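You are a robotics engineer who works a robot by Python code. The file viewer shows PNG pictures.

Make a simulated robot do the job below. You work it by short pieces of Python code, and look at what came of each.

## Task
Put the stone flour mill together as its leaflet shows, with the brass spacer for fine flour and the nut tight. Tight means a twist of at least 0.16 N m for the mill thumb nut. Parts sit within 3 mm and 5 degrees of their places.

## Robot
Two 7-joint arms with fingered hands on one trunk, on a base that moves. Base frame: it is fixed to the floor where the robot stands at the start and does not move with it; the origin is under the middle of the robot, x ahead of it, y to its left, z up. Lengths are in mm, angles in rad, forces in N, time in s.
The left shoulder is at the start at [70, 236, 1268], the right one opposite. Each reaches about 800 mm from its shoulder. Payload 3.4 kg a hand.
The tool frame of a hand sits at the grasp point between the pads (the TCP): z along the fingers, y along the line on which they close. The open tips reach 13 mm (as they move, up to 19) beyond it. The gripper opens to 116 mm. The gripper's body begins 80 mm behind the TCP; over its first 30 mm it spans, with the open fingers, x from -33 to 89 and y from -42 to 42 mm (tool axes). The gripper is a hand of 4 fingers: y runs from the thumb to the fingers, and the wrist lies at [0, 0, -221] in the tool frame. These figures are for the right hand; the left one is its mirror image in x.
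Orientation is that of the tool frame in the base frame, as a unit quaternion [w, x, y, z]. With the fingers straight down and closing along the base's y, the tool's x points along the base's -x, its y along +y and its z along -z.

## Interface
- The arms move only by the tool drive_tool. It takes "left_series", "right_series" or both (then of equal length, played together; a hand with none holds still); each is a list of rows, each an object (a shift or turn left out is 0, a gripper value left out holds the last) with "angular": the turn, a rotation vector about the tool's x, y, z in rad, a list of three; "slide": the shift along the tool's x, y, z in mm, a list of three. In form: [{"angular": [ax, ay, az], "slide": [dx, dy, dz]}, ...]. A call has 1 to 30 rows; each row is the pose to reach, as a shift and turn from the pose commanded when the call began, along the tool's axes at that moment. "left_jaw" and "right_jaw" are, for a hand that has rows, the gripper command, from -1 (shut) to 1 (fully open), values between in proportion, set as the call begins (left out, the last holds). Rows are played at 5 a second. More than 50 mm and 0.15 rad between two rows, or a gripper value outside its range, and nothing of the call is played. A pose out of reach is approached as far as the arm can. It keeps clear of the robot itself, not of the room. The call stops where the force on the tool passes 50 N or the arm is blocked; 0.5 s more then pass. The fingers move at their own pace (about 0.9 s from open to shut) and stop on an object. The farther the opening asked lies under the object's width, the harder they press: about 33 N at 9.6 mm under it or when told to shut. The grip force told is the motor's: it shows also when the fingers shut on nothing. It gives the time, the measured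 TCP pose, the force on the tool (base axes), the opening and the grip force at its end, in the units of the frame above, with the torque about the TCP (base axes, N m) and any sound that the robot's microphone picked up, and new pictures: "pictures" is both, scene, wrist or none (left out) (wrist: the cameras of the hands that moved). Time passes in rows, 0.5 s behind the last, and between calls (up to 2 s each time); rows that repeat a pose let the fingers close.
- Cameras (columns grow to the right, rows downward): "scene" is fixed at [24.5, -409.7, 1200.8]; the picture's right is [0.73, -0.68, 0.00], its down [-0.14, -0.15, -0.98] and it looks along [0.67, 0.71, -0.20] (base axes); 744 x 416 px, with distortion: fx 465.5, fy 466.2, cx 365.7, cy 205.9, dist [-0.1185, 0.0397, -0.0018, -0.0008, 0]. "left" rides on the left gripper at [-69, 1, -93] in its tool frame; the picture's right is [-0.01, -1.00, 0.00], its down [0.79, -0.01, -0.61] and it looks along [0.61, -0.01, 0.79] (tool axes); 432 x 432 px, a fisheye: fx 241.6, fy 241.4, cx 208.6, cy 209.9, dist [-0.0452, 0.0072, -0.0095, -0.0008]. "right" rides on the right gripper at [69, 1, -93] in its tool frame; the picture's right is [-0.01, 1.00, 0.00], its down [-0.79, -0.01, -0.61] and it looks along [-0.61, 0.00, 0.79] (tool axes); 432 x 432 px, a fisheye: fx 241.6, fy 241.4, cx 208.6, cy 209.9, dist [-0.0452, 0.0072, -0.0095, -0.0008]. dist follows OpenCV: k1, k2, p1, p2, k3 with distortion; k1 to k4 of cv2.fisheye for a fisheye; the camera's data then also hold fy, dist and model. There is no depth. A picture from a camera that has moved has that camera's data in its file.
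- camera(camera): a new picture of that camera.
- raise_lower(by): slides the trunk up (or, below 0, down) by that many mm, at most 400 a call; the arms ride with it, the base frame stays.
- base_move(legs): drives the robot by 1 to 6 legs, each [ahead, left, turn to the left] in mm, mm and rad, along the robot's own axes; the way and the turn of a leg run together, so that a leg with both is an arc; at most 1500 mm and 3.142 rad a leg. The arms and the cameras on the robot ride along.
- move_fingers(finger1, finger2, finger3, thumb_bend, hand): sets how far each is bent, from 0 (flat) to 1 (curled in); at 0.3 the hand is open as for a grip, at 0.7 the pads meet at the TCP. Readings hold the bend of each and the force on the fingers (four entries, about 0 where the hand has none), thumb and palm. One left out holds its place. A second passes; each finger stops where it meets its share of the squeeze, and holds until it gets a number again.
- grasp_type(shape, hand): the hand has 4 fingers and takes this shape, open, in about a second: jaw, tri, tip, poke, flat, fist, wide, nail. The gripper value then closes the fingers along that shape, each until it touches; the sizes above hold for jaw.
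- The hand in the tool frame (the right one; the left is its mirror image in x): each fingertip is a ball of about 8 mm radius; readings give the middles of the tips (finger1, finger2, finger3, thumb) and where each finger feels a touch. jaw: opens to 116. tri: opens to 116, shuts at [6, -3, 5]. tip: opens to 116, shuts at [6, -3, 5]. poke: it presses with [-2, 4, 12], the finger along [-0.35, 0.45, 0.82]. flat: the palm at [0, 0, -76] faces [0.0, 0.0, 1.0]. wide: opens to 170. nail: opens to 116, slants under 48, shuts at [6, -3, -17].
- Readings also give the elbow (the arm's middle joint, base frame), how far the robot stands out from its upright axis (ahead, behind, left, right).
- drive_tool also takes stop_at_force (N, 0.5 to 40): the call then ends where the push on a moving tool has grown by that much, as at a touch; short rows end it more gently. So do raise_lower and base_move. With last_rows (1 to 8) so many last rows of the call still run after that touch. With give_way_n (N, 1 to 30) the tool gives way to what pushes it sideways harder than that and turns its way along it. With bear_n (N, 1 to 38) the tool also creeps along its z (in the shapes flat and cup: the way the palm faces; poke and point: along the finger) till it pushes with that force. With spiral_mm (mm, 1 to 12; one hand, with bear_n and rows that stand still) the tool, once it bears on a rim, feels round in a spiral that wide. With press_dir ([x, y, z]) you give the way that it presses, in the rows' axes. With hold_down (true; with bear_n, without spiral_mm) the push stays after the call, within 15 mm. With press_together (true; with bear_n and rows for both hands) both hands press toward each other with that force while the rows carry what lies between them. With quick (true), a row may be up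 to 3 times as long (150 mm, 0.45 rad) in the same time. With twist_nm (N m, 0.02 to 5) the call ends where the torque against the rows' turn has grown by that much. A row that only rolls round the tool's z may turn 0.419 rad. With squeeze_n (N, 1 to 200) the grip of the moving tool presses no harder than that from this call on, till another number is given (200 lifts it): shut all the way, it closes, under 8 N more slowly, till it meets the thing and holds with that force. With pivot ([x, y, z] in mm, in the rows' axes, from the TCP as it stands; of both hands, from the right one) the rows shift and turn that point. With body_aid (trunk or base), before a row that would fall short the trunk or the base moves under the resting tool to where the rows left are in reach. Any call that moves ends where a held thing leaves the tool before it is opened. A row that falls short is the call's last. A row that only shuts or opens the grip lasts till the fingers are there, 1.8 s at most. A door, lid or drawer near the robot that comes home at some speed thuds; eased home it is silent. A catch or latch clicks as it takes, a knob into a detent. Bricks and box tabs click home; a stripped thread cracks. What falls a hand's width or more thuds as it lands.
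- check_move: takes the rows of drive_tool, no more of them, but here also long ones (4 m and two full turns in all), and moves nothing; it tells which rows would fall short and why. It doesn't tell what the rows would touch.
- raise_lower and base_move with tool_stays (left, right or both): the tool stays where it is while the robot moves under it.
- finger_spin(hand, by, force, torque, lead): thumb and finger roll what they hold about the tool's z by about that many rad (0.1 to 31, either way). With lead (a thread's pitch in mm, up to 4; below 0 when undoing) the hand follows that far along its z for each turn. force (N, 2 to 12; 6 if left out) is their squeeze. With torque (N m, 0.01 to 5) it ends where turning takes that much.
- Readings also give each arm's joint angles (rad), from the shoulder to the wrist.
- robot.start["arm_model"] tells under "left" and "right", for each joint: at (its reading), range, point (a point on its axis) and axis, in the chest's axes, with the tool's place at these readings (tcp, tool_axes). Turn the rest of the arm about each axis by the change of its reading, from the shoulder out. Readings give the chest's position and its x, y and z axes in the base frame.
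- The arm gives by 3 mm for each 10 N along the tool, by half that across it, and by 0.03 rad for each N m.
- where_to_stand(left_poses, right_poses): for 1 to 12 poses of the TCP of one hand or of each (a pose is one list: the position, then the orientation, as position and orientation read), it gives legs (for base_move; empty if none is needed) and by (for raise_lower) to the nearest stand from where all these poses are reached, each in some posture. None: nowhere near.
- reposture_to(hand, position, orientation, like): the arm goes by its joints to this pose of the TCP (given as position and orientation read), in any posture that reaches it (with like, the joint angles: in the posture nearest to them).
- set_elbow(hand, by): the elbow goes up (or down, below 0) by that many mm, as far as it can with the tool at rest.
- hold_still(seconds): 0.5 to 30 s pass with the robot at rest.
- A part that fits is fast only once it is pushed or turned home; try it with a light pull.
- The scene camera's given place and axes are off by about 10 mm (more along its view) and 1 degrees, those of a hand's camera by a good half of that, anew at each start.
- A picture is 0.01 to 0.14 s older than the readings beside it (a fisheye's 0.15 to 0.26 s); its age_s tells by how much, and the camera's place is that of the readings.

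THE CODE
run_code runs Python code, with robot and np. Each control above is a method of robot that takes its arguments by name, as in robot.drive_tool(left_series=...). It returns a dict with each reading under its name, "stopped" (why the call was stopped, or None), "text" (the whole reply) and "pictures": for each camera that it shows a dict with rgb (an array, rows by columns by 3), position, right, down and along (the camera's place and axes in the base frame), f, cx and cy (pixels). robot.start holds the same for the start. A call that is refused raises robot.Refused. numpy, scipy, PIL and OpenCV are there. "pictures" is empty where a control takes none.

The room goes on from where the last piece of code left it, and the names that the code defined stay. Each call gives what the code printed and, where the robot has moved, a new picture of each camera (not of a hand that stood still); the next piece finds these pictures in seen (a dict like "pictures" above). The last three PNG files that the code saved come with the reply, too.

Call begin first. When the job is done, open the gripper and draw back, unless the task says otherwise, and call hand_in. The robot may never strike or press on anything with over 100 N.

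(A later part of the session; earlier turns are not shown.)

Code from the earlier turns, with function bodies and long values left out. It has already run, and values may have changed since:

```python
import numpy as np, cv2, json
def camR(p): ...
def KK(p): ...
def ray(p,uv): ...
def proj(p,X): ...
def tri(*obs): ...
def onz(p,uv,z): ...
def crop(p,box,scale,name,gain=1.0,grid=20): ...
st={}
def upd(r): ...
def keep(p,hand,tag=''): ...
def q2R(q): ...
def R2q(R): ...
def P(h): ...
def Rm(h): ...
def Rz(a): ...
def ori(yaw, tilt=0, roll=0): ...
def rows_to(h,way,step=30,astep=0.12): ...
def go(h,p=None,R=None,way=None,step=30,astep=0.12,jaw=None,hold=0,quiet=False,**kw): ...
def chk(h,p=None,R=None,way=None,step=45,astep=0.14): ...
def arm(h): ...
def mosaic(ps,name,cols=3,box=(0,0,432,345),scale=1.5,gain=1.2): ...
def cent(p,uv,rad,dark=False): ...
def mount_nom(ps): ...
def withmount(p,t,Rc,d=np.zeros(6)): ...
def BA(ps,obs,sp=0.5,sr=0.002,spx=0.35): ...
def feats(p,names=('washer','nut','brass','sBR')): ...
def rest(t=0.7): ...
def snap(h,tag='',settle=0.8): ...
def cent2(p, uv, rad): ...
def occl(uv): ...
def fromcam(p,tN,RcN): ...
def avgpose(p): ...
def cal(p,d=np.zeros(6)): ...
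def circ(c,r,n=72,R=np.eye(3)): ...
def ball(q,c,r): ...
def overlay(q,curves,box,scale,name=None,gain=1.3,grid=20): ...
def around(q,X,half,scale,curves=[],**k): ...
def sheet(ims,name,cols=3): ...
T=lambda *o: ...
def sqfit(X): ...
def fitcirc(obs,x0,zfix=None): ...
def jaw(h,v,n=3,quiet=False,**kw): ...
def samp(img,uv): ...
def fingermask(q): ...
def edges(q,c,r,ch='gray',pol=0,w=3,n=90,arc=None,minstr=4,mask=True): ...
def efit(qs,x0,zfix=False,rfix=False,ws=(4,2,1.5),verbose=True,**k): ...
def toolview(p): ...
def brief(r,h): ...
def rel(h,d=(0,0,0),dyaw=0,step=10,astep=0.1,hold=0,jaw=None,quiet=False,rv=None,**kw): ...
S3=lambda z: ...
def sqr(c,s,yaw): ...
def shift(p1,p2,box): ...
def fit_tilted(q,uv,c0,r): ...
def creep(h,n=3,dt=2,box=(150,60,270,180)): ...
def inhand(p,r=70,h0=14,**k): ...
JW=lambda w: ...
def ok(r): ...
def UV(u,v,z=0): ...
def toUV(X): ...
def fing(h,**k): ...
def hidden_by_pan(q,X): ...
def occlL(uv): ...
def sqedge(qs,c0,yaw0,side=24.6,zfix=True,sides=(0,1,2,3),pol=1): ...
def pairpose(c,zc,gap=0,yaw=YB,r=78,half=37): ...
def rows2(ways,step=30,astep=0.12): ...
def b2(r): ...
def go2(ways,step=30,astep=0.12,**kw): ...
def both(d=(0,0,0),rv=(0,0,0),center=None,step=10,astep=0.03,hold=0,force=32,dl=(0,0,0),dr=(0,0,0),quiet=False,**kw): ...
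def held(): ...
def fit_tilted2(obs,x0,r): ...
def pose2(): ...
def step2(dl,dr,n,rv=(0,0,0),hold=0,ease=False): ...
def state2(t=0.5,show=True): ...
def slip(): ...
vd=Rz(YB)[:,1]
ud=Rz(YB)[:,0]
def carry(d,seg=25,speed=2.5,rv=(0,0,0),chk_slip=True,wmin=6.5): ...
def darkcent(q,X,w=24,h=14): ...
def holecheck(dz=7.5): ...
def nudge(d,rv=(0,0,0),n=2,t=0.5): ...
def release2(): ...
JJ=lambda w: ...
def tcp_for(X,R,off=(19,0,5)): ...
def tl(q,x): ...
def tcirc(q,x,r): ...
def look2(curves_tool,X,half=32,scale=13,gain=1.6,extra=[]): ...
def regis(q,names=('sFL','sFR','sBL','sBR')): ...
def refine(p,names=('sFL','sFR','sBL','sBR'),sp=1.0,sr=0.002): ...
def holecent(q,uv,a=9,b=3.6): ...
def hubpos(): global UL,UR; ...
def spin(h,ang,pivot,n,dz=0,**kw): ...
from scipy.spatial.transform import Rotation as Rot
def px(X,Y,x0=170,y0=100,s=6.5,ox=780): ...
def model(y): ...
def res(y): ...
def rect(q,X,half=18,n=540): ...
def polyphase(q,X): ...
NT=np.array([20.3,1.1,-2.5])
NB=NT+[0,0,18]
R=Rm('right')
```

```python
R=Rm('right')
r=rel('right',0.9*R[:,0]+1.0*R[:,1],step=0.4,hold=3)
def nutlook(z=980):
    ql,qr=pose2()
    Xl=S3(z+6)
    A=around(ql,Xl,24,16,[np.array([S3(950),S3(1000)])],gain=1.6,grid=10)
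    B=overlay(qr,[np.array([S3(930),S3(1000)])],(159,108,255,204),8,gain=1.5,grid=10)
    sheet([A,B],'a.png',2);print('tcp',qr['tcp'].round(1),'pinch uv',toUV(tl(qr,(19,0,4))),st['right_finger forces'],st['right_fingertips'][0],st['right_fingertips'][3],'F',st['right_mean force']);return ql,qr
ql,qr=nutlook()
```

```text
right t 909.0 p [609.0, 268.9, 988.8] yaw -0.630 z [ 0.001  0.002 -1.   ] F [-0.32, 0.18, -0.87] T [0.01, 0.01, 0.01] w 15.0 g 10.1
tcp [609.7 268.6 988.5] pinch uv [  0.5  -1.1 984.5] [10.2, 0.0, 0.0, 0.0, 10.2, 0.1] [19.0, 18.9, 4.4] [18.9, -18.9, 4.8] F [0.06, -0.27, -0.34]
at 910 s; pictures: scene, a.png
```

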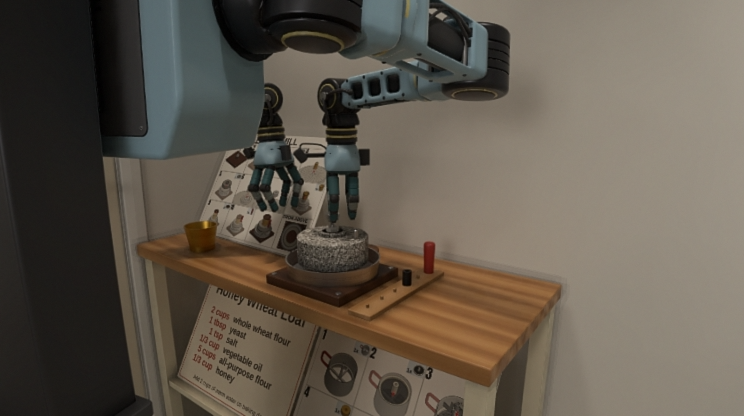

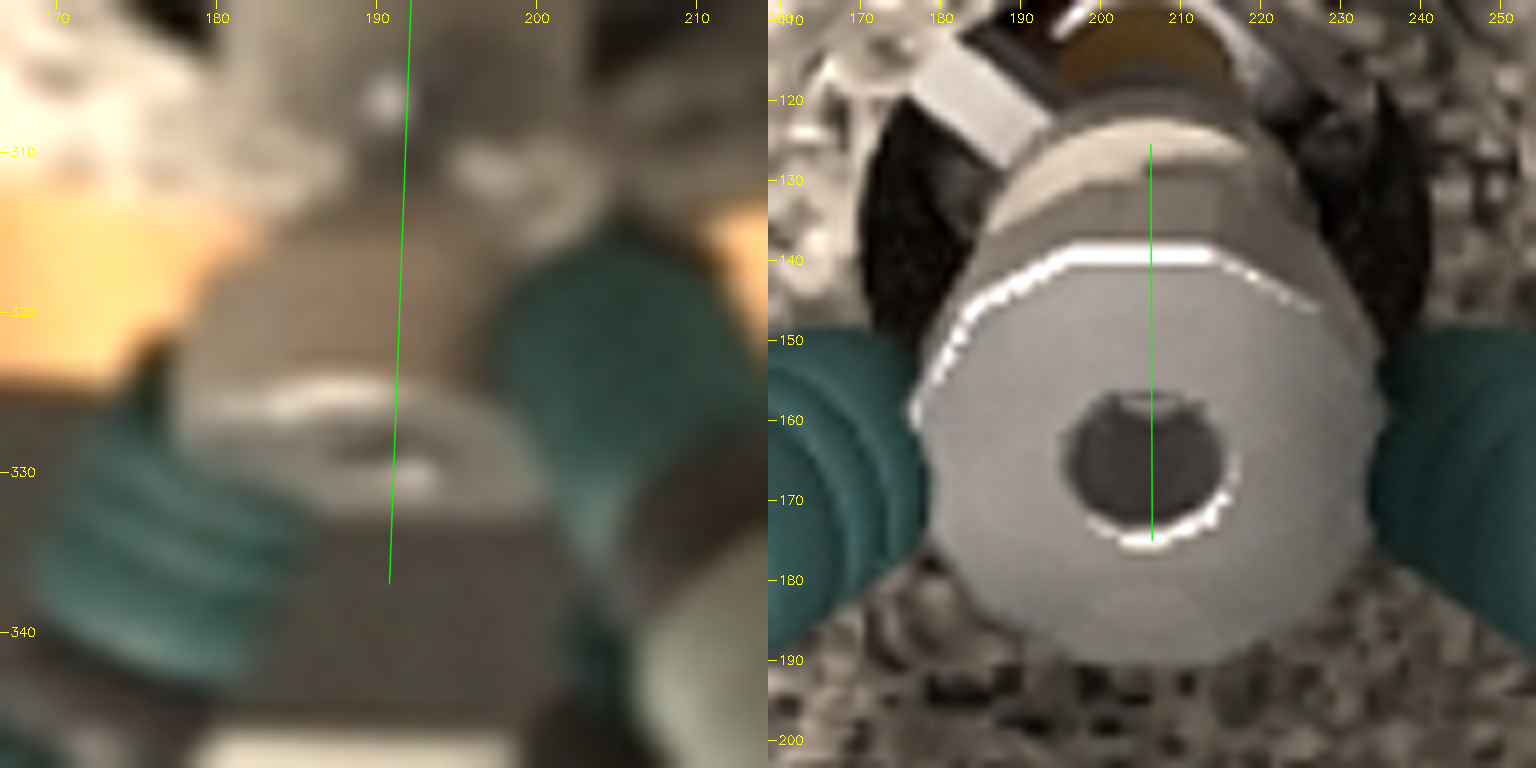

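```python
for i in range(8):
    r=rel('right',[0,0,-1.0],step=0.5,hold=3)
    if st['right_mean force'][2]>2.0 or np.hypot(*st['right_mean force'][:2])>2.5: break
ql,qr=nutlook()
```

```text
right t 910.7 p [609.2, 269.2, 988.3] yaw -0.630 z [ 0.001  0.002 -1.   ] F [-0.49, -0.03, -0.21] T [0.03, -0.04, 0.05] w 15.0 g 9.8
right t 911.8 p [609.3, 269.3, 986.8] yaw -0.630 z [ 0.001  0.002 -1.   ] F [-0.38, -0.04, -0.52] T [-0.01, 0.03, -0.01] w 15.0 g 9.7
right t 912.9 p [610.1, 270.2, 985.5] yaw -0.630 z [ 0.001  0.002 -1.   ] F [-0.74, -0.01, 0.02] T [0.02, -0.04, 0.01] w 15.0 g 9.9
right t 914.0 p [610.7, 269.5, 984.3] yaw -0.630 z [ 0.001  0.002 -1.   ] F [-0.74, 0.33, -0.12] T [-0.01, 0.01, -0.01] w 15.0 g 9.7
right t 915.1 p [609.7, 270.2, 983.4] yaw -0.630 z [ 0.  0. -1.] F [-1.79, 0.24, -0.58] T [-0.04, 0.0, 0.02] w 15.1 g 10.2
right t 916.2 p [607.9, 269.2, 984.0] yaw -0.628 z [-0.001  0.004 -1.   ] F [-1.7, -0.13, 2.22] T [0.02, 0.08, 0.03] w 15.6 g 10.2
tcp [608.2 269.6 983.8] pinch uv [ -0.9   0.1 979.8] [9.6, 0.0, 0.0, 0.1, 11.2, 0.1] [19.0, 20.3, 3.1] [18.8, -19.4, 4.9] F [-1.61, -0.68, 2.44]
at 917 s; pictures: scene, right, a.png
```

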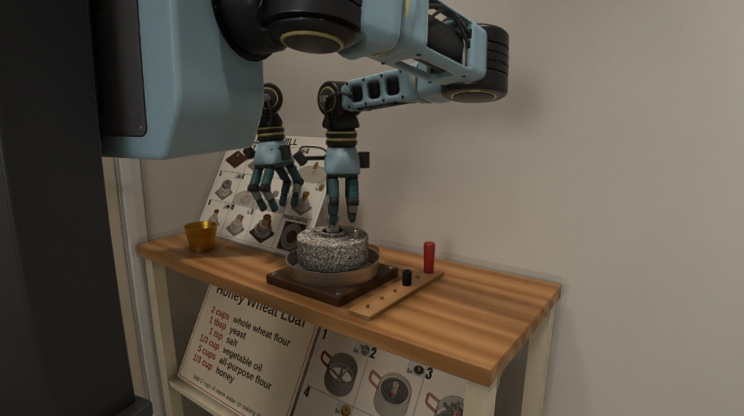

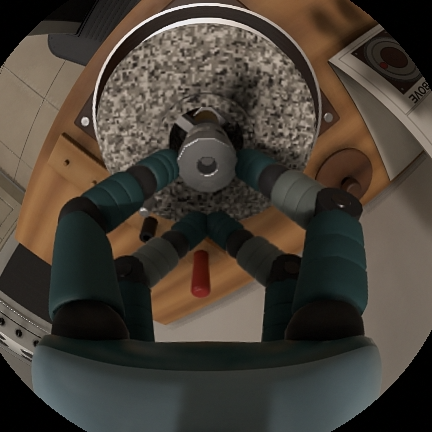

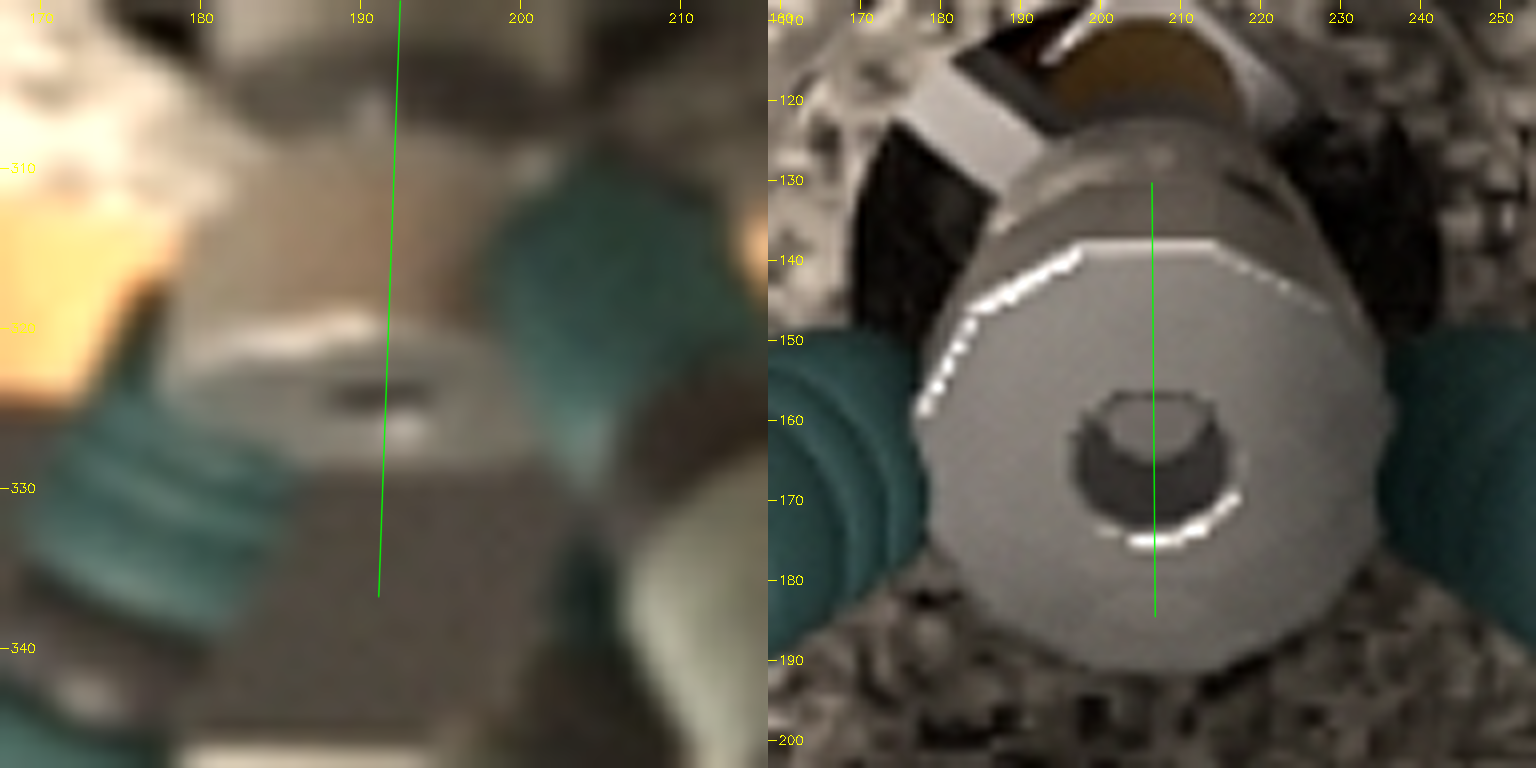

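```python
r=rel('right',[-0.5,-0.2,0],step=0.3,hold=3)
z0=P('right')[2]
r=spin('right',1.5,(19.3,0.3,4),15,bear_n=2.5,twist_nm=0.15)
print(r['text'][:300])
ql,qr=nutlook()
```

```text
right t 917.9 p [607.8, 269.1, 984.2] yaw -0.628 z [ 0.001  0.004 -1.   ] F [-1.44, -0.26, 2.54] T [0.0, 0.03, 0.05] w 15.6 g 10.2
right t 921.5 p [581.9, 264.4, 982.7] yaw -2.127 z [ 0.002  0.005 -1.   ] F [-2.1, 0.5, 2.7] T [0.07, -0.04, 0.05] w 15.7 g 10.2
t: 921.5
left_position: [577.0, 444.3, 986.4]
left_orientation: [0.033, 0.761, -0.647, 0.037]
left_ft_force: [0.5, -0.8, -0.4]
left_torque: [0.05, 0.01, 0.0]
left_grip_width: 40.1
left_finger_force: 0.0
left_shape: jaw
left_bend: [0.56, 0.56, 0.56, 0.56]
left_finger forces: [0.0, 0.0, 0.0, 0.1, 0.2,
tcp [582.6 264.6 983.1] pinch uv [ -1.1   0.2 979.2] [8.7, 0.0, 0.0, 0.0, 10.8, 0.0] [19.0, 20.3, 3.1] [19.0, -18.2, 3.6] F [-2.04, 0.57, 2.03]
at 922 s; pictures: scene, right, a.png
```

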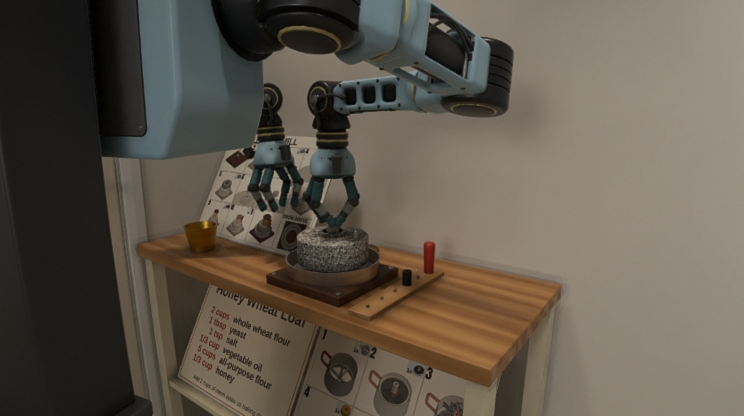

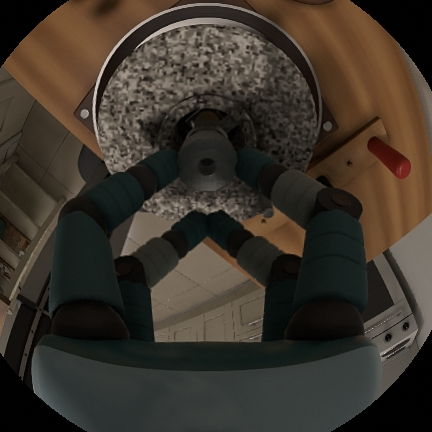

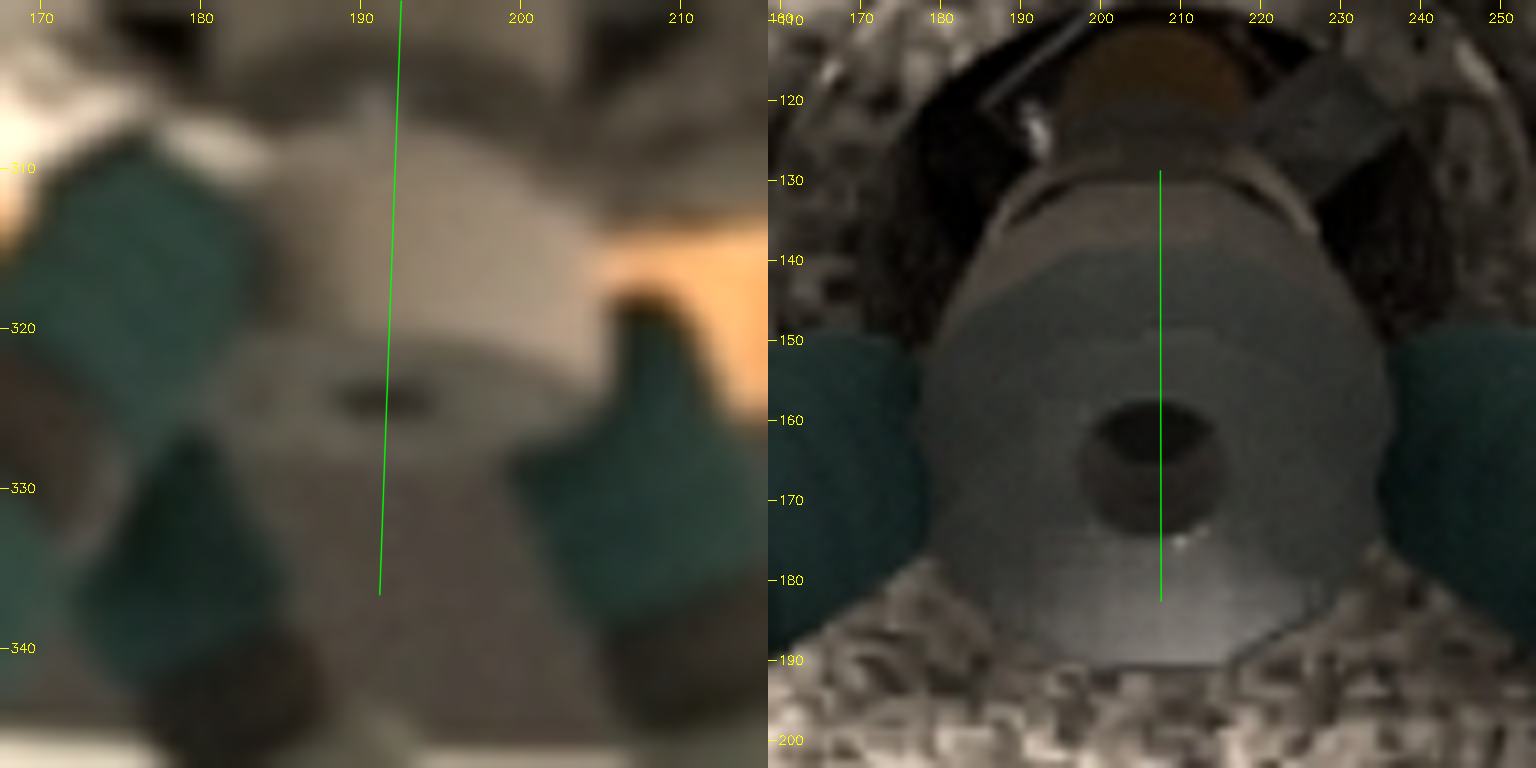

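```python
PV=(19.3,0.3,4)
def null(gain=0.3,lim=1.0):
    rest(0.5);f=np.array(st['right_mean force']);d=np.clip(gain*f,-lim,lim);d[2]=0
    if np.hypot(*f[:2])>1.0: rel('right',d,step=0.5,hold=2,quiet=True)
def axtorque(n=1.0):
    rest(n);f=np.array(st['right_mean force']);T=np.array(st['right_torque']);rv=Rm('right')@np.array(PV)*1e-3
    return (T-np.cross(rv,f))[2]
for k in range(2):
    null()
    r=spin('right',1.8,PV,18,bear_n=2.5,twist_nm=0.15)
    print('axis torque %.3f'%axtorque(0.5),st["right joints allow a turn about the tool's z of"])
    if r['stopped']: break
ql,qr=nutlook()
```

```text
right t 927.7 p [580.6, 296.1, 982.9] yaw 2.353 z [ 0.006 -0.002 -1.   ] F [0.6, 1.8, 1.8] T [-0.01, -0.03, 0.04] w 15.8 g 9.7
axis torque 0.019 [2.443, -3.84]
right t 933.5 p [609.9, 291.9, 982.0] yaw 0.557 z [ 0.003  0.003 -1.   ] F [0.1, 1.3, 0.8] T [0.01, 0.03, 0.01] w 15.8 g 10.4
axis torque 0.051 [0.698, -5.585]
tcp [610.  292.  982.2] pinch uv [  0.4   1.2 978.1] [10.4, 0.1, 0.1, 0.1, 10.4, 0.1] [19.0, 20.3, 3.1] [19.0, -18.2, 3.6] F [1.47, 0.9, 1.91]
at 935 s; pictures: scene, right, a.png
```

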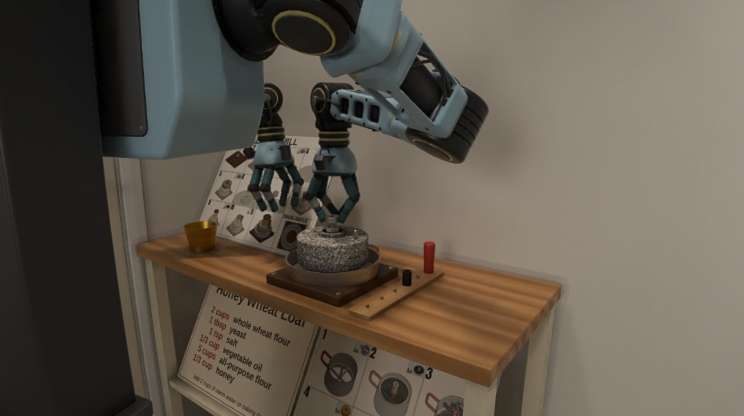

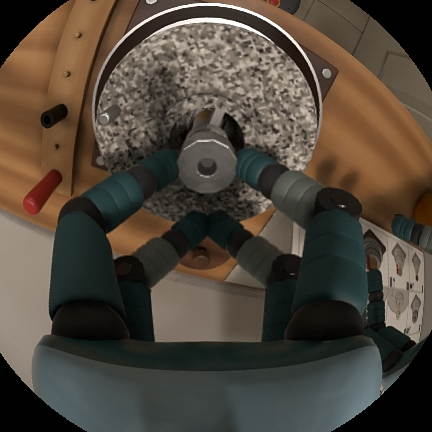

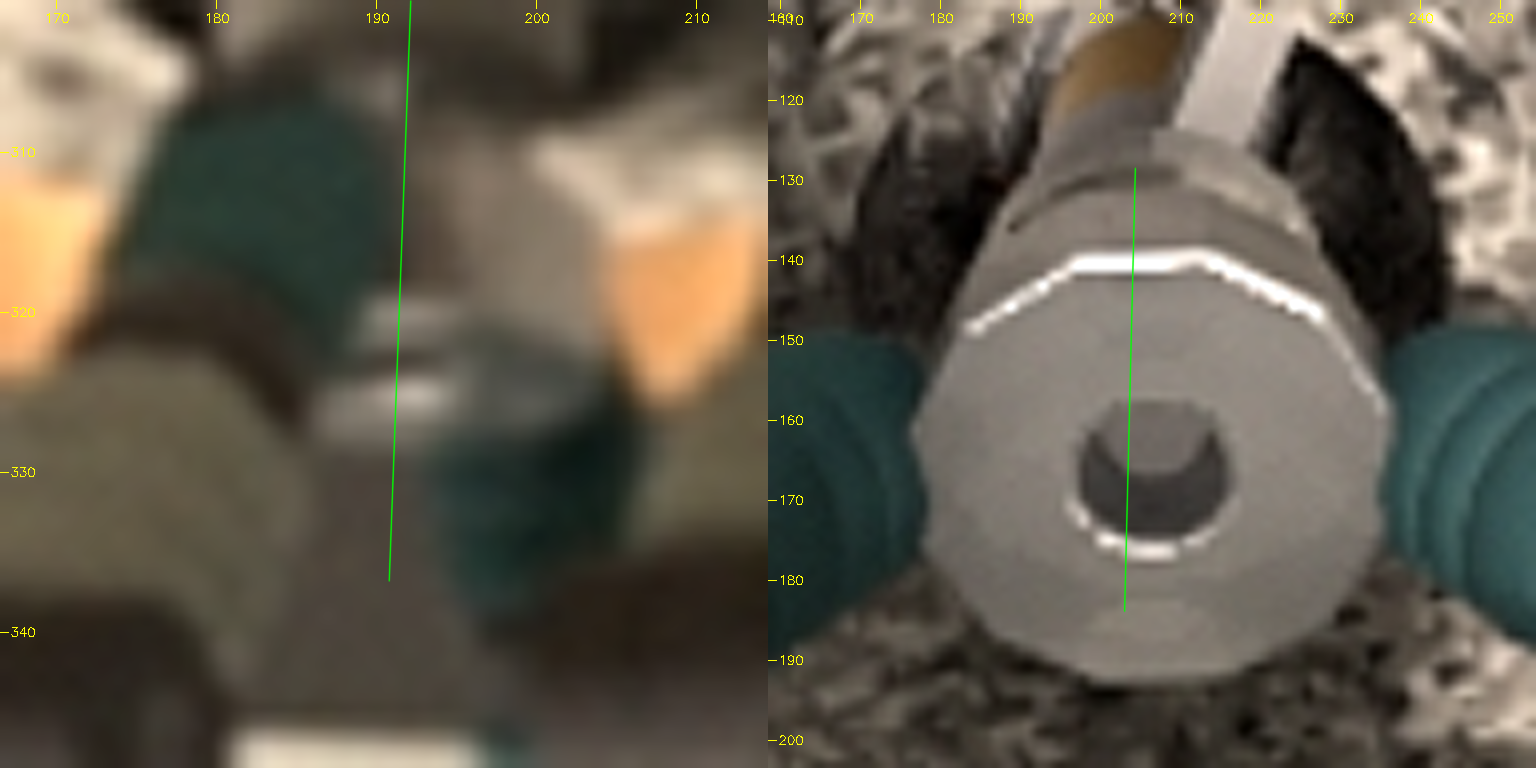

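```python
print('elbow',toUV(st['right_elbow']),st['right_joint angles'],st['chest position'])
null()
for i in range(4):
    r=rel('right',[0,0,0.8],step=0.4,hold=3)
    if st['right_mean force'][2]<-1.8: break
print(st['right_finger forces'])
```

```text
elbow [ -82.5 -281.5 1171.9] [1.019, 0.368, -1.192, 1.599, -2.087, 1.723, 2.505] [161.5, 160.6, 1301.8]
right t 936.8 p [610.0, 292.0, 982.0] yaw 0.557 z [ 0.003  0.003 -1.   ] F [0.05, 0.44, 1.84] T [0.0, 0.02, -0.02] w 15.8 g 9.7
right t 937.9 p [610.2, 292.0, 982.5] yaw 0.557 z [ 0.003  0.003 -1.   ] F [-0.41, -0.22, -0.43] T [-0.03, 0.0, 0.05] w 15.5 g 9.6
right t 939.0 p [609.8, 291.9, 982.8] yaw 0.557 z [ 0.003  0.003 -1.   ] F [-0.93, -0.5, -0.94] T [-0.01, 0.0, 0.01] w 15.5 g 10.1
right t 940.1 p [609.9, 292.0, 983.3] yaw 0.557 z [ 0.005  0.005 -1.   ] F [-1.42, 0.01, -3.07] T [0.05, -0.06, 0.04] w 15.6 g 10.3
[9.5, 0.0, 0.1, 0.1, 8.8, 0.1]
at 940 s; pictures: scene
```

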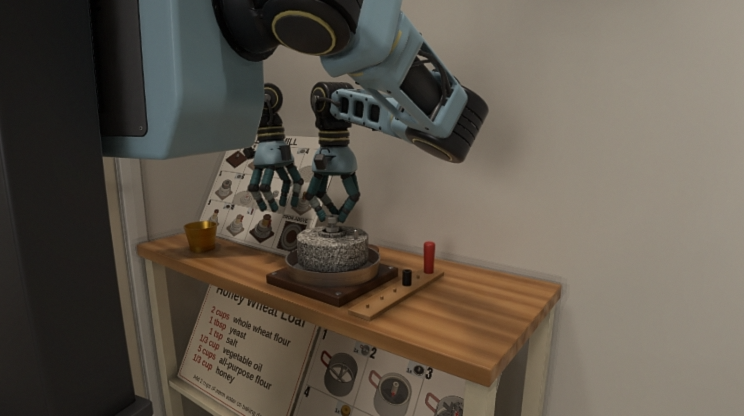

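```python
r=rel('right',[0.3,0,-1.2],step=0.5,hold=2)
AX=UV(-0.4,0.4)[:2]
def regrip(ang,sq=10,zp=977.5):
    jaw('right',JJ(37),n=3,quiet=True)
    n=int(np.ceil(ang/0.14))
    while n>0:
        m=min(n,28);a=ang*m/n
        r=spin('right',-a,PV,m);ang-=a;n-=m
        if r['stopped']: return r
    rest(0.5)
    e=np.r_[AX,zp]-(P('right')+Rm('right')@np.array(PV));print('  recentre',e.round(1))
    rel('right',e,step=1,hold=1,quiet=True)
    r=jaw('right',-1,n=8,squeeze_n=sq,quiet=True)
    print('  grip',st['right_finger forces'],st['right_fingertips'][0],st['right_fingertips'][3],st['right_mean force'])
    return r
r=regrip(10*np.pi/6)
null()
for k in range(3):
    r=spin('right',10*np.pi/18,PV,18,bear_n=2,twist_nm=0.12)
    print('axis torque %.3f'%axtorque(0.5),st["right joints allow a turn about the tool's z of"],st['right_mean force'])
    if r['stopped']: break
    null()
ql,qr=nutlook();print('elbow',toUV(st['right_elbow']))
```

```text
right t 941.2 p [609.8, 292.0, 983.1] yaw 0.557 z [ 0.005  0.005 -1.   ] F [-1.65, 0.16, -2.43] T [0.0, -0.02, 0.02] w 15.6 g 9.8
right t 948.7 p [586.6, 262.8, 983.0] yaw -1.872 z [ 0.     0.003 -1.   ] F [0.6, 0.0, 0.6] T [0.03, -0.02, 0.01] w 36.7 g 0.0
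right t 951.3 p [610.2, 272.7, 982.5] yaw -0.491 z [-0.001  0.004 -1.   ] F [0.2, 0.8, -0.7] T [-0.01, -0.02, 0.03] w 36.7 g 0.0
  recentre [-0.1 -0.8 -1. ]
  grip [9.1, 0.1, 0.0, 0.0, 10.0, 0.0] [18.7, 20.1, 4.0] [18.5, -18.8, 4.2] [-0.13, -0.21, 0.0]
right t 960.4 p [580.4, 265.5, 980.8] yaw -2.238 z [ 0.004  0.006 -1.   ] F [-4.1, 0.8, 0.9] T [0.02, 0.0, 0.08] w 14.4 g 10.3
axis torque 0.023 [4.014, -2.094] [-2.89, 1.15, 1.19]
right t 966.5 p [580.2, 297.4, 980.3] yaw 2.299 z [ 0.006  0.004 -1.   ] F [0.5, 3.9, 0.7] T [-0.03, -0.04, 0.07] w 14.5 g 10.6
axis torque 0.044 [2.443, -3.84] [1.03, 3.27, 1.11]
right t 973.4 p [610.4, 290.9, 978.8] yaw 0.555 z [ 0.002  0.001 -1.   ] F [3.4, -1.4, 2.6] T [-0.04, 0.02, 0.09] w 14.4 g 10.1
axis torque 0.069 [0.698, -5.585] [2.57, -0.91, 2.15]
tcp [611.  291.8 979. ] pinch uv [  1.3   0.7 975. ] [10.4, 0.1, 0.1, 0.0, 10.4, 0.0] [18.7, 20.1, 4.0] [18.1, -17.3, 3.9] F [1.85, 1.47, 2.01]
elbow [ -87.1 -283.4 1172.3]
at 976 s; pictures: scene, right, a.png
```

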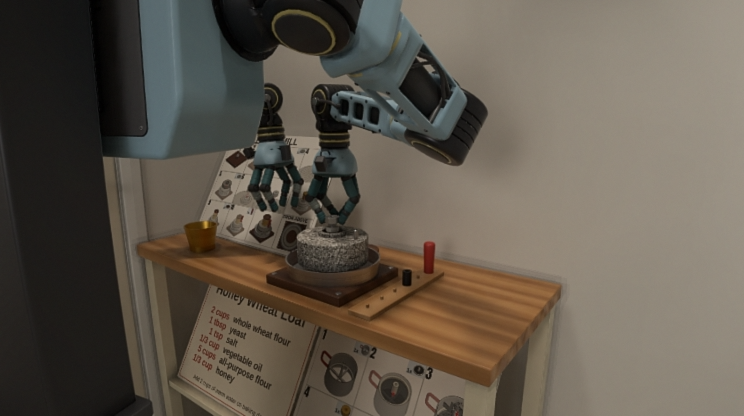

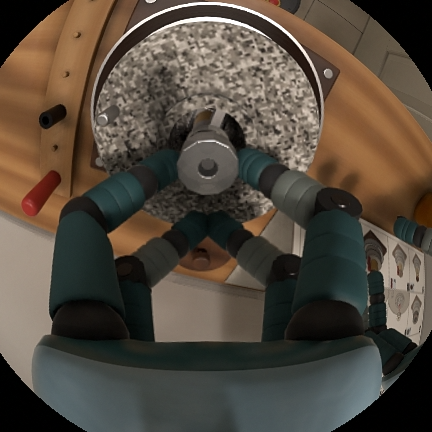

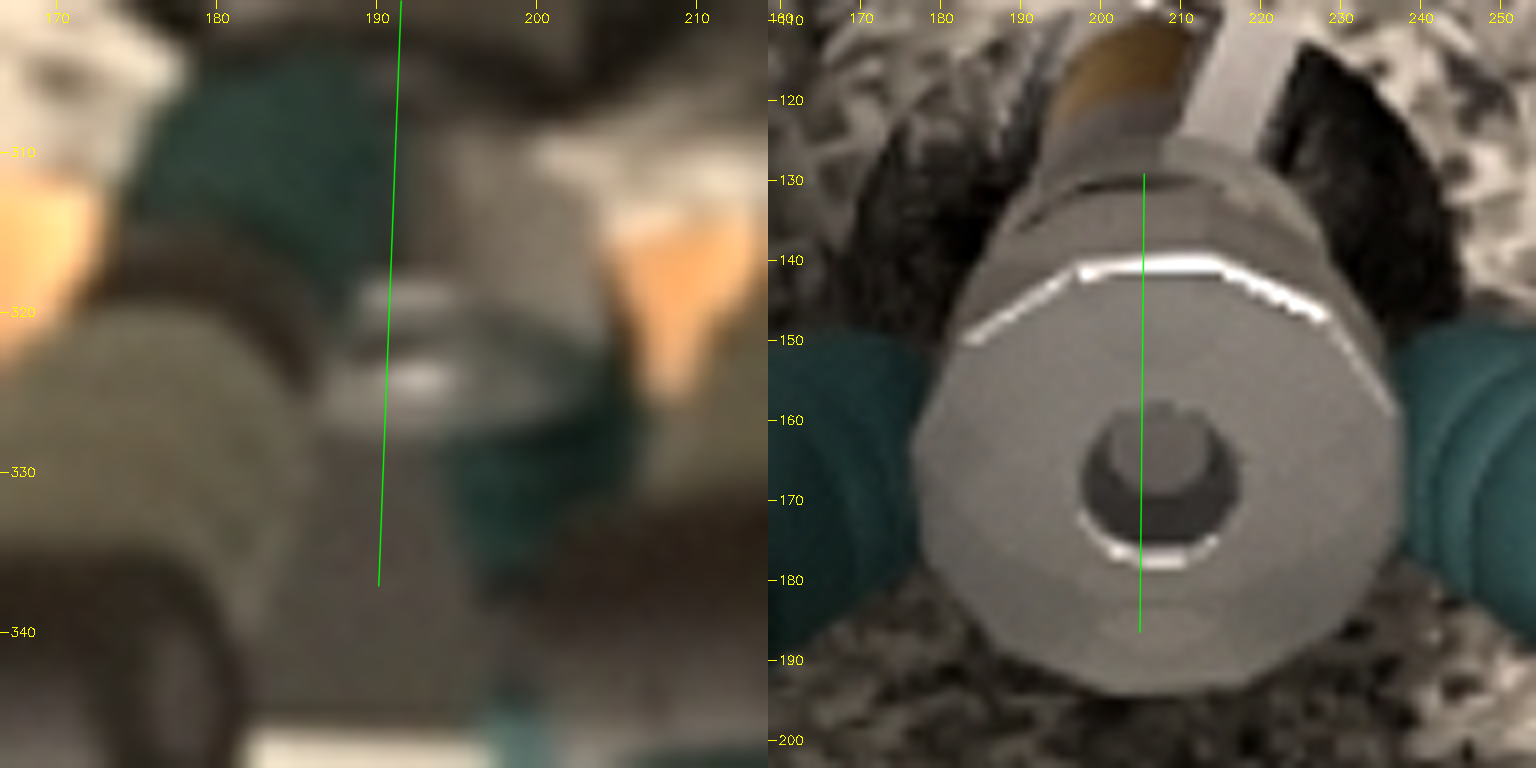

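```python
PV=(19.4,0.9,4)
def stroke(total=10*np.pi/6,tw=0.12):
    done=0
    for k in range(3):
        y0=Rm('right').copy()
        r=spin('right',total/3,PV,18,bear_n=1.5,twist_nm=tw)
        a=Rot.from_matrix(y0.T@Rm('right')).as_rotvec()[2];done+=a
        T=axtorque(0.5)
        print('axis torque %.3f'%T,'Ftool',(Rm('right').T@np.array(st['right_mean force'])).round(1),'done %.2f'%done)
        if r['stopped']: break
        null()
    return done,r
for s in range(2):
    r=regrip(10*np.pi/6,zp=977.5)
    if r['stopped']: break
    null()
    done,r=stroke()
    if r['stopped']: break
ql,qr=nutlook();print('elbow',toUV(st['right_elbow']))
```

```text
right t 984.2 p [586.4, 264.7, 979.0] yaw -1.870 z [-0.004  0.005 -1.   ] F [-0.1, 0.7, 0.6] T [-0.03, 0.0, -0.01] w 38.1 g 0.0
right t 986.7 p [609.5, 271.0, 977.9] yaw -0.493 z [-0.007  0.004 -1.   ] F [-0.4, 0.1, 0.1] T [0.03, -0.01, -0.05] w 38.1 g 0.1
  recentre [0.4 0.1 3.4]
  grip [9.4, 0.1, 0.0, 0.0, 9.2, 0.1] [19.0, 20.2, 4.0] [17.9, -19.5, 4.4] [-0.08, 0.05, 0.07]
right t 995.9 p [581.1, 266.0, 981.0] yaw -2.237 z [ 0.     0.004 -1.   ] F [-0.4, -1.0, 1.4] T [0.02, -0.04, 0.03] w 15.7 g 10.3
axis torque 0.004 Ftool [-1.4  1.1 -1.8] done 1.74
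right t 1001.9 p [581.4, 296.0, 981.0] yaw 2.301 z [ 0.002 -0.001 -1.   ] F [-1.8, -1.6, 1.1] T [0.01, 0.0, -0.02] w 13.9 g 10.0
axis torque 0.046 Ftool [-0.4  2.3 -1.3] done 3.49
right t 1007.9 p [609.0, 290.6, 980.6] yaw 0.553 z [ 0.003  0.005 -1.   ] F [-0.5, 0.9, 1.2] T [0.0, 0.02, 0.0] w 14.5 g 9.7
axis torque 0.001 Ftool [-0.5  1.6 -2. ] done 5.24
right t 1016.4 p [587.0, 263.4, 980.4] yaw -1.870 z [-0.005  0.004 -1.   ] F [0.7, 0.7, 0.6] T [-0.01, -0.01, -0.01] w 37.8 g 0.0
right t 1019.0 p [609.6, 271.5, 979.7] yaw -0.495 z [ 0.002  0.008 -1.   ] F [0.0, 0.0, -0.9] T [-0.04, 0.01, 0.04] w 37.8 g 0.0
  recentre [-0.7 -0.2  2.5]
  grip [9.3, 0.0, 0.0, 0.0, 9.2, 0.1] [18.8, 21.1, 4.0] [18.1, -17.2, 3.9] [0.04, 0.2, 0.0]
right t 1027.5 p [580.5, 266.3, 981.0] yaw -2.239 z [ 0.004  0.002 -1.   ] F [-0.4, 2.1, 1.4] T [0.0, -0.05, 0.04] w 15.2 g 10.5
axis torque 0.016 Ftool [ 2.  -1.7 -1.6] done 1.75
right t 1033.6 p [581.2, 297.3, 980.1] yaw 2.299 z [-0.001  0.003 -1.   ] F [2.1, 0.7, 1.4] T [0.0, 0.0, 0.05] w 15.3 g 10.2
axis torque 0.013 Ftool [ 0.4 -1.9 -2. ] done 3.49
right t 1039.7 p [610.0, 291.3, 979.0] yaw 0.559 z [ 0.  0. -1.] F [1.0, -0.7, 1.7] T [-0.02, 0.03, 0.05] w 15.8 g 10.2
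axis torque 0.039 Ftool [ 0.6 -1.  -1.8] done 5.23
tcp [610.8 292.1 979.2] pinch uv [  1.2   1.1 975.2] [8.8, 0.0, 0.0, 0.0, 9.8, 0.1] [19.0, 19.8, 4.9] [17.6, -17.9, 3.9] F [0.14, -1.26, 1.79]
elbow [ -85.6 -280.7 1172.9]
at 1043 s; pictures: scene, a.png
```

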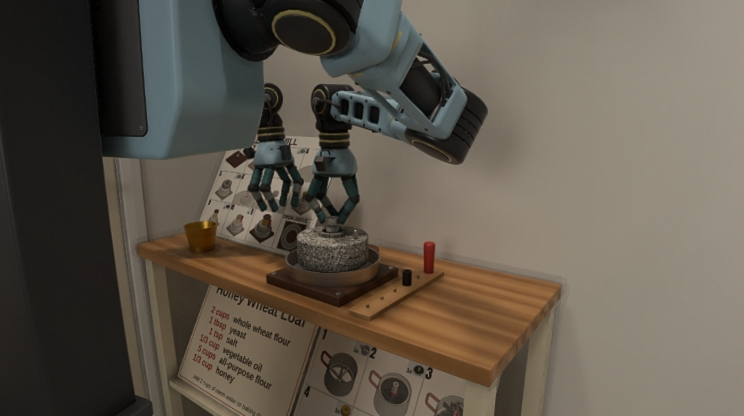

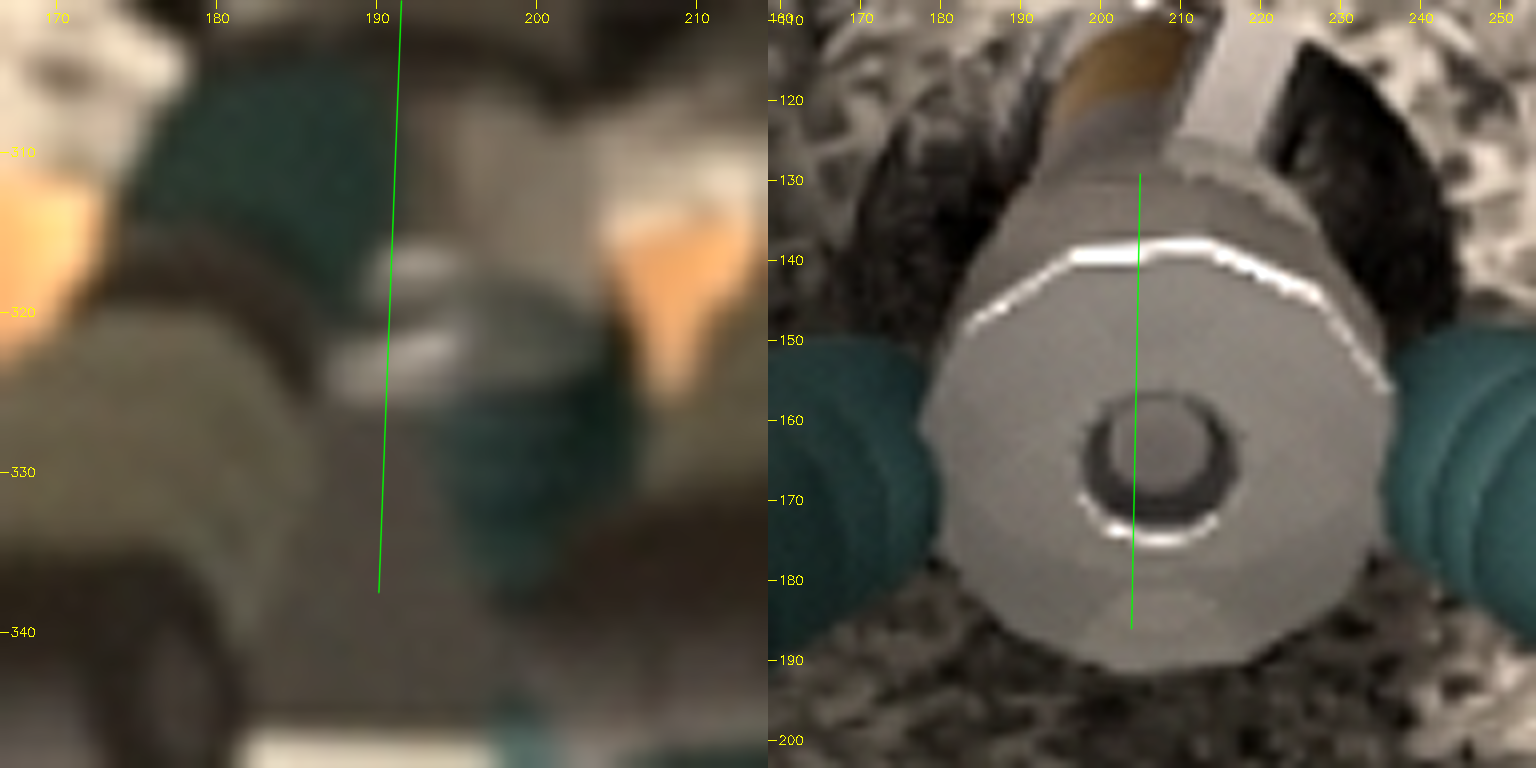

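```python
PV=(19.2,0.7,4)
r=regrip(10*np.pi/6,sq=16,zp=976.5)
null()
done,r=stroke()
ql,qr=nutlook();print('elbow',toUV(st['right_elbow']))
```

```text
right t 1050.1 p [587.2, 263.3, 978.7] yaw -1.867 z [-0.003  0.    -1.   ] F [0.7, -0.1, 0.4] T [-0.04, 0.02, -0.02] w 37.0 g 0.2
right t 1052.7 p [610.4, 271.8, 979.9] yaw -0.495 z [ 0.     0.008 -1.   ] F [0.4, -0.2, 0.1] T [0.01, 0.02, -0.01] w 37.0 g 0.1
  recentre [-0.7 -0.5  0.4]
  grip [14.4, 0.0, 0.1, 0.0, 15.5, 0.1] [18.8, 21.4, 4.4] [17.9, -17.7, 4.0] [-0.06, -0.35, 0.1]
right t 1061.8 p [579.5, 268.5, 979.0] yaw -2.239 z [ 0.003  0.004 -1.   ] F [0.6, 3.9, 0.3] T [0.04, -0.01, 0.06] w 14.2 g 15.8
axis torque 0.070 Ftool [ 2.3 -1.5 -1.3] done 1.74
right t 1067.9 p [581.1, 296.8, 978.1] yaw 2.306 z [-0.001 -0.002 -1.   ] F [1.5, 0.6, 2.2] T [0.01, -0.06, 0.08] w 14.5 g 15.6
axis torque 0.038 Ftool [ 1.  -1.1 -1.7] done 3.48
right t 1072.5 p [595.0, 300.8, 978.0] yaw 1.571 z [ 0.  0. -1.] F [0.6, -0.5, 0.1] T [0.0, 0.0, 0.12] w 14.6 g 16.5
   >> stopped in row 9 (right hand): the torque grew by the amount asked; the commanded pose is now the measured one
axis torque 0.147 Ftool [-0.2  0.4 -0.2] done 4.22
tcp [594.9 300.8 978.1] pinch uv [  1.3   0.8 974.1] [16.7, 0.0, 0.1, 0.1, 16.5, 0.0] [19.2, 19.5, 4.1] [18.4, -17.8, 4.1] F [-0.48, 0.38, 0.25]
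elbow [ -76.8 -276.3 1189. ]
at 1074 s; pictures: scene, right, a.png
```

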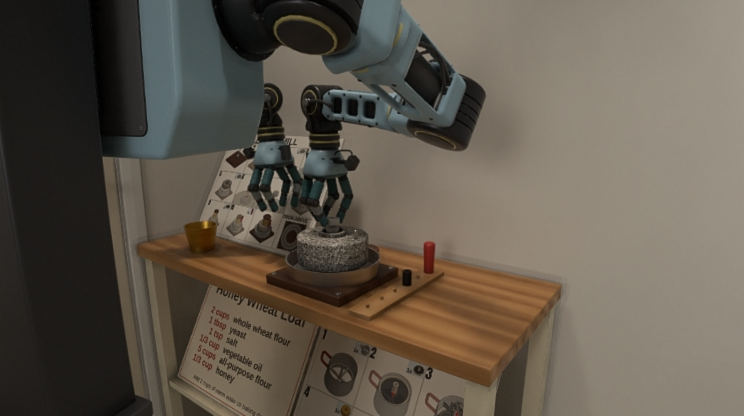

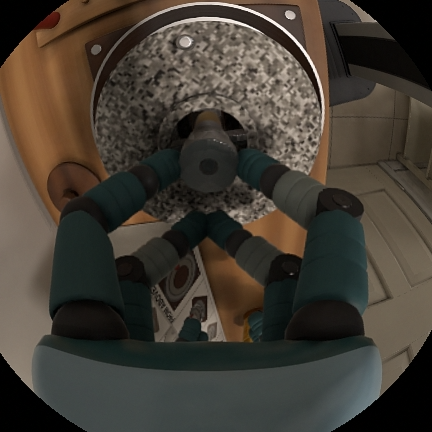

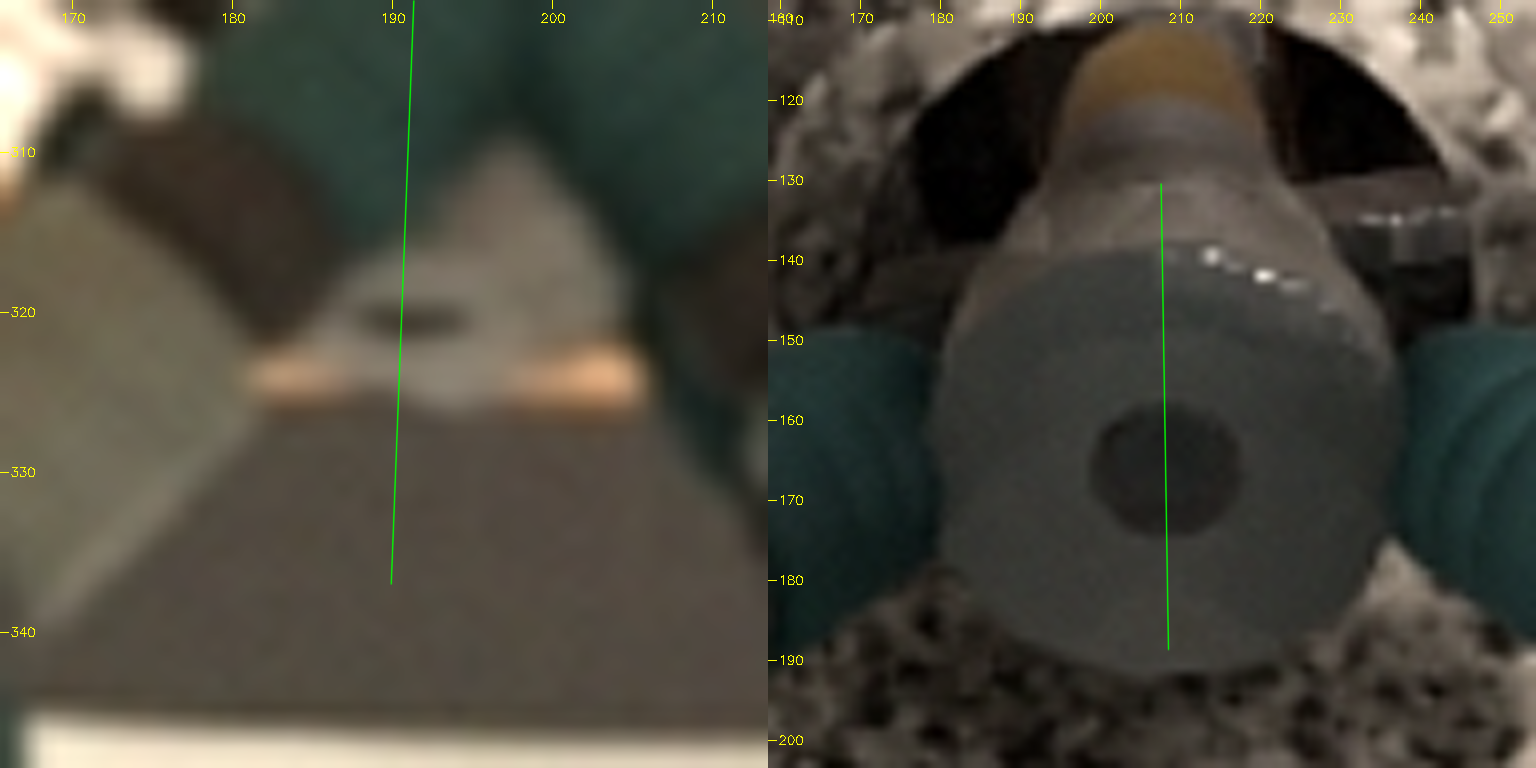

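```python
def avgT(n=8):
    v=[axtorque(0.5) for i in range(n)];return np.mean(v),np.std(v)/np.sqrt(n)
print('now %.3f +- %.3f'%avgT())
r=jaw('right',-1,n=5,squeeze_n=24)
print('now %.3f +- %.3f'%avgT())
pT0=snap('right',settle=0)
log=[]
for i in range(4):
    r=spin('right',0.05,PV,3,twist_nm=0.2)
    t=avgT(6);log.append(t);print('   torque %.3f +- %.3f'%t,st['right_finger forces'],st['right_mean force'],r.get('heard'))
    if t[0]>0.235 or r['stopped']: break
pT1=snap('right',settle=0)
sheet([crop(x,(159,108,255,204),8,None,2.2) for x in (pT0,pT1)],'a.png',2)
```

```text
now 0.125 +- 0.008
right t 1079.3 p [595.1, 300.7, 977.6] yaw 1.576 z [-0.001 -0.001 -1.   ] F [1.82, 1.35, 0.75] T [-0.01, -0.01, 0.19] w 14.5 g 24.4
   tips [[19.2, 19.5, 4.1], [-19.1, 4.9, 4.6], [-18.7, -5.6, 4.1], [19.2, -17.7, 4.4]] ff [23.3, 0.1, 0.0, 0.0, 25.4, 0.0] bend [0.62, 0.72, 0.72, 0.63]
now 0.152 +- 0.005
right t 1084.6 p [595.4, 302.4, 977.2] yaw 1.520 z [-0.001  0.001 -1.   ] F [1.8, 4.1, -0.9] T [0.03, 0.01, 0.03] w 14.5 g 24.2
   torque 0.005 +- 0.009 [21.3, 0.1, 0.0, 0.0, 22.6, 0.0] [0.9, 4.49, 0.19] None
right t 1088.5 p [596.0, 303.2, 978.2] yaw 1.473 z [ 0.     0.003 -1.   ] F [2.1, 4.4, 0.3] T [0.04, -0.07, 0.1] w 14.6 g 23.6
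   torque 0.040 +- 0.008 [20.2, 0.0, 0.0, 0.0, 23.8, 0.0] [2.88, 4.77, 0.27] None
right t 1092.6 p [596.9, 302.9, 977.6] yaw 1.428 z [ 0.007  0.001 -1.   ] F [2.2, 5.4, -0.4] T [0.04, -0.06, 0.15] w 14.6 g 24.0
   torque 0.076 +- 0.012 [21.7, 0.1, 0.0, 0.0, 24.5, 0.1] [2.31, 4.77, -0.26] None
right t 1096.7 p [599.3, 302.4, 977.1] yaw 1.378 z [-0.002 -0.001 -1.   ] F [2.3, 5.6, -1.0] T [0.07, -0.03, 0.14] w 14.7 g 24.3
   torque 0.130 +- 0.007 [21.1, 0.0, 0.0, 0.0, 25.2, 0.0] [2.95, 6.64, -0.03] None
at 1100 s; pictures: scene, right, a.png
```

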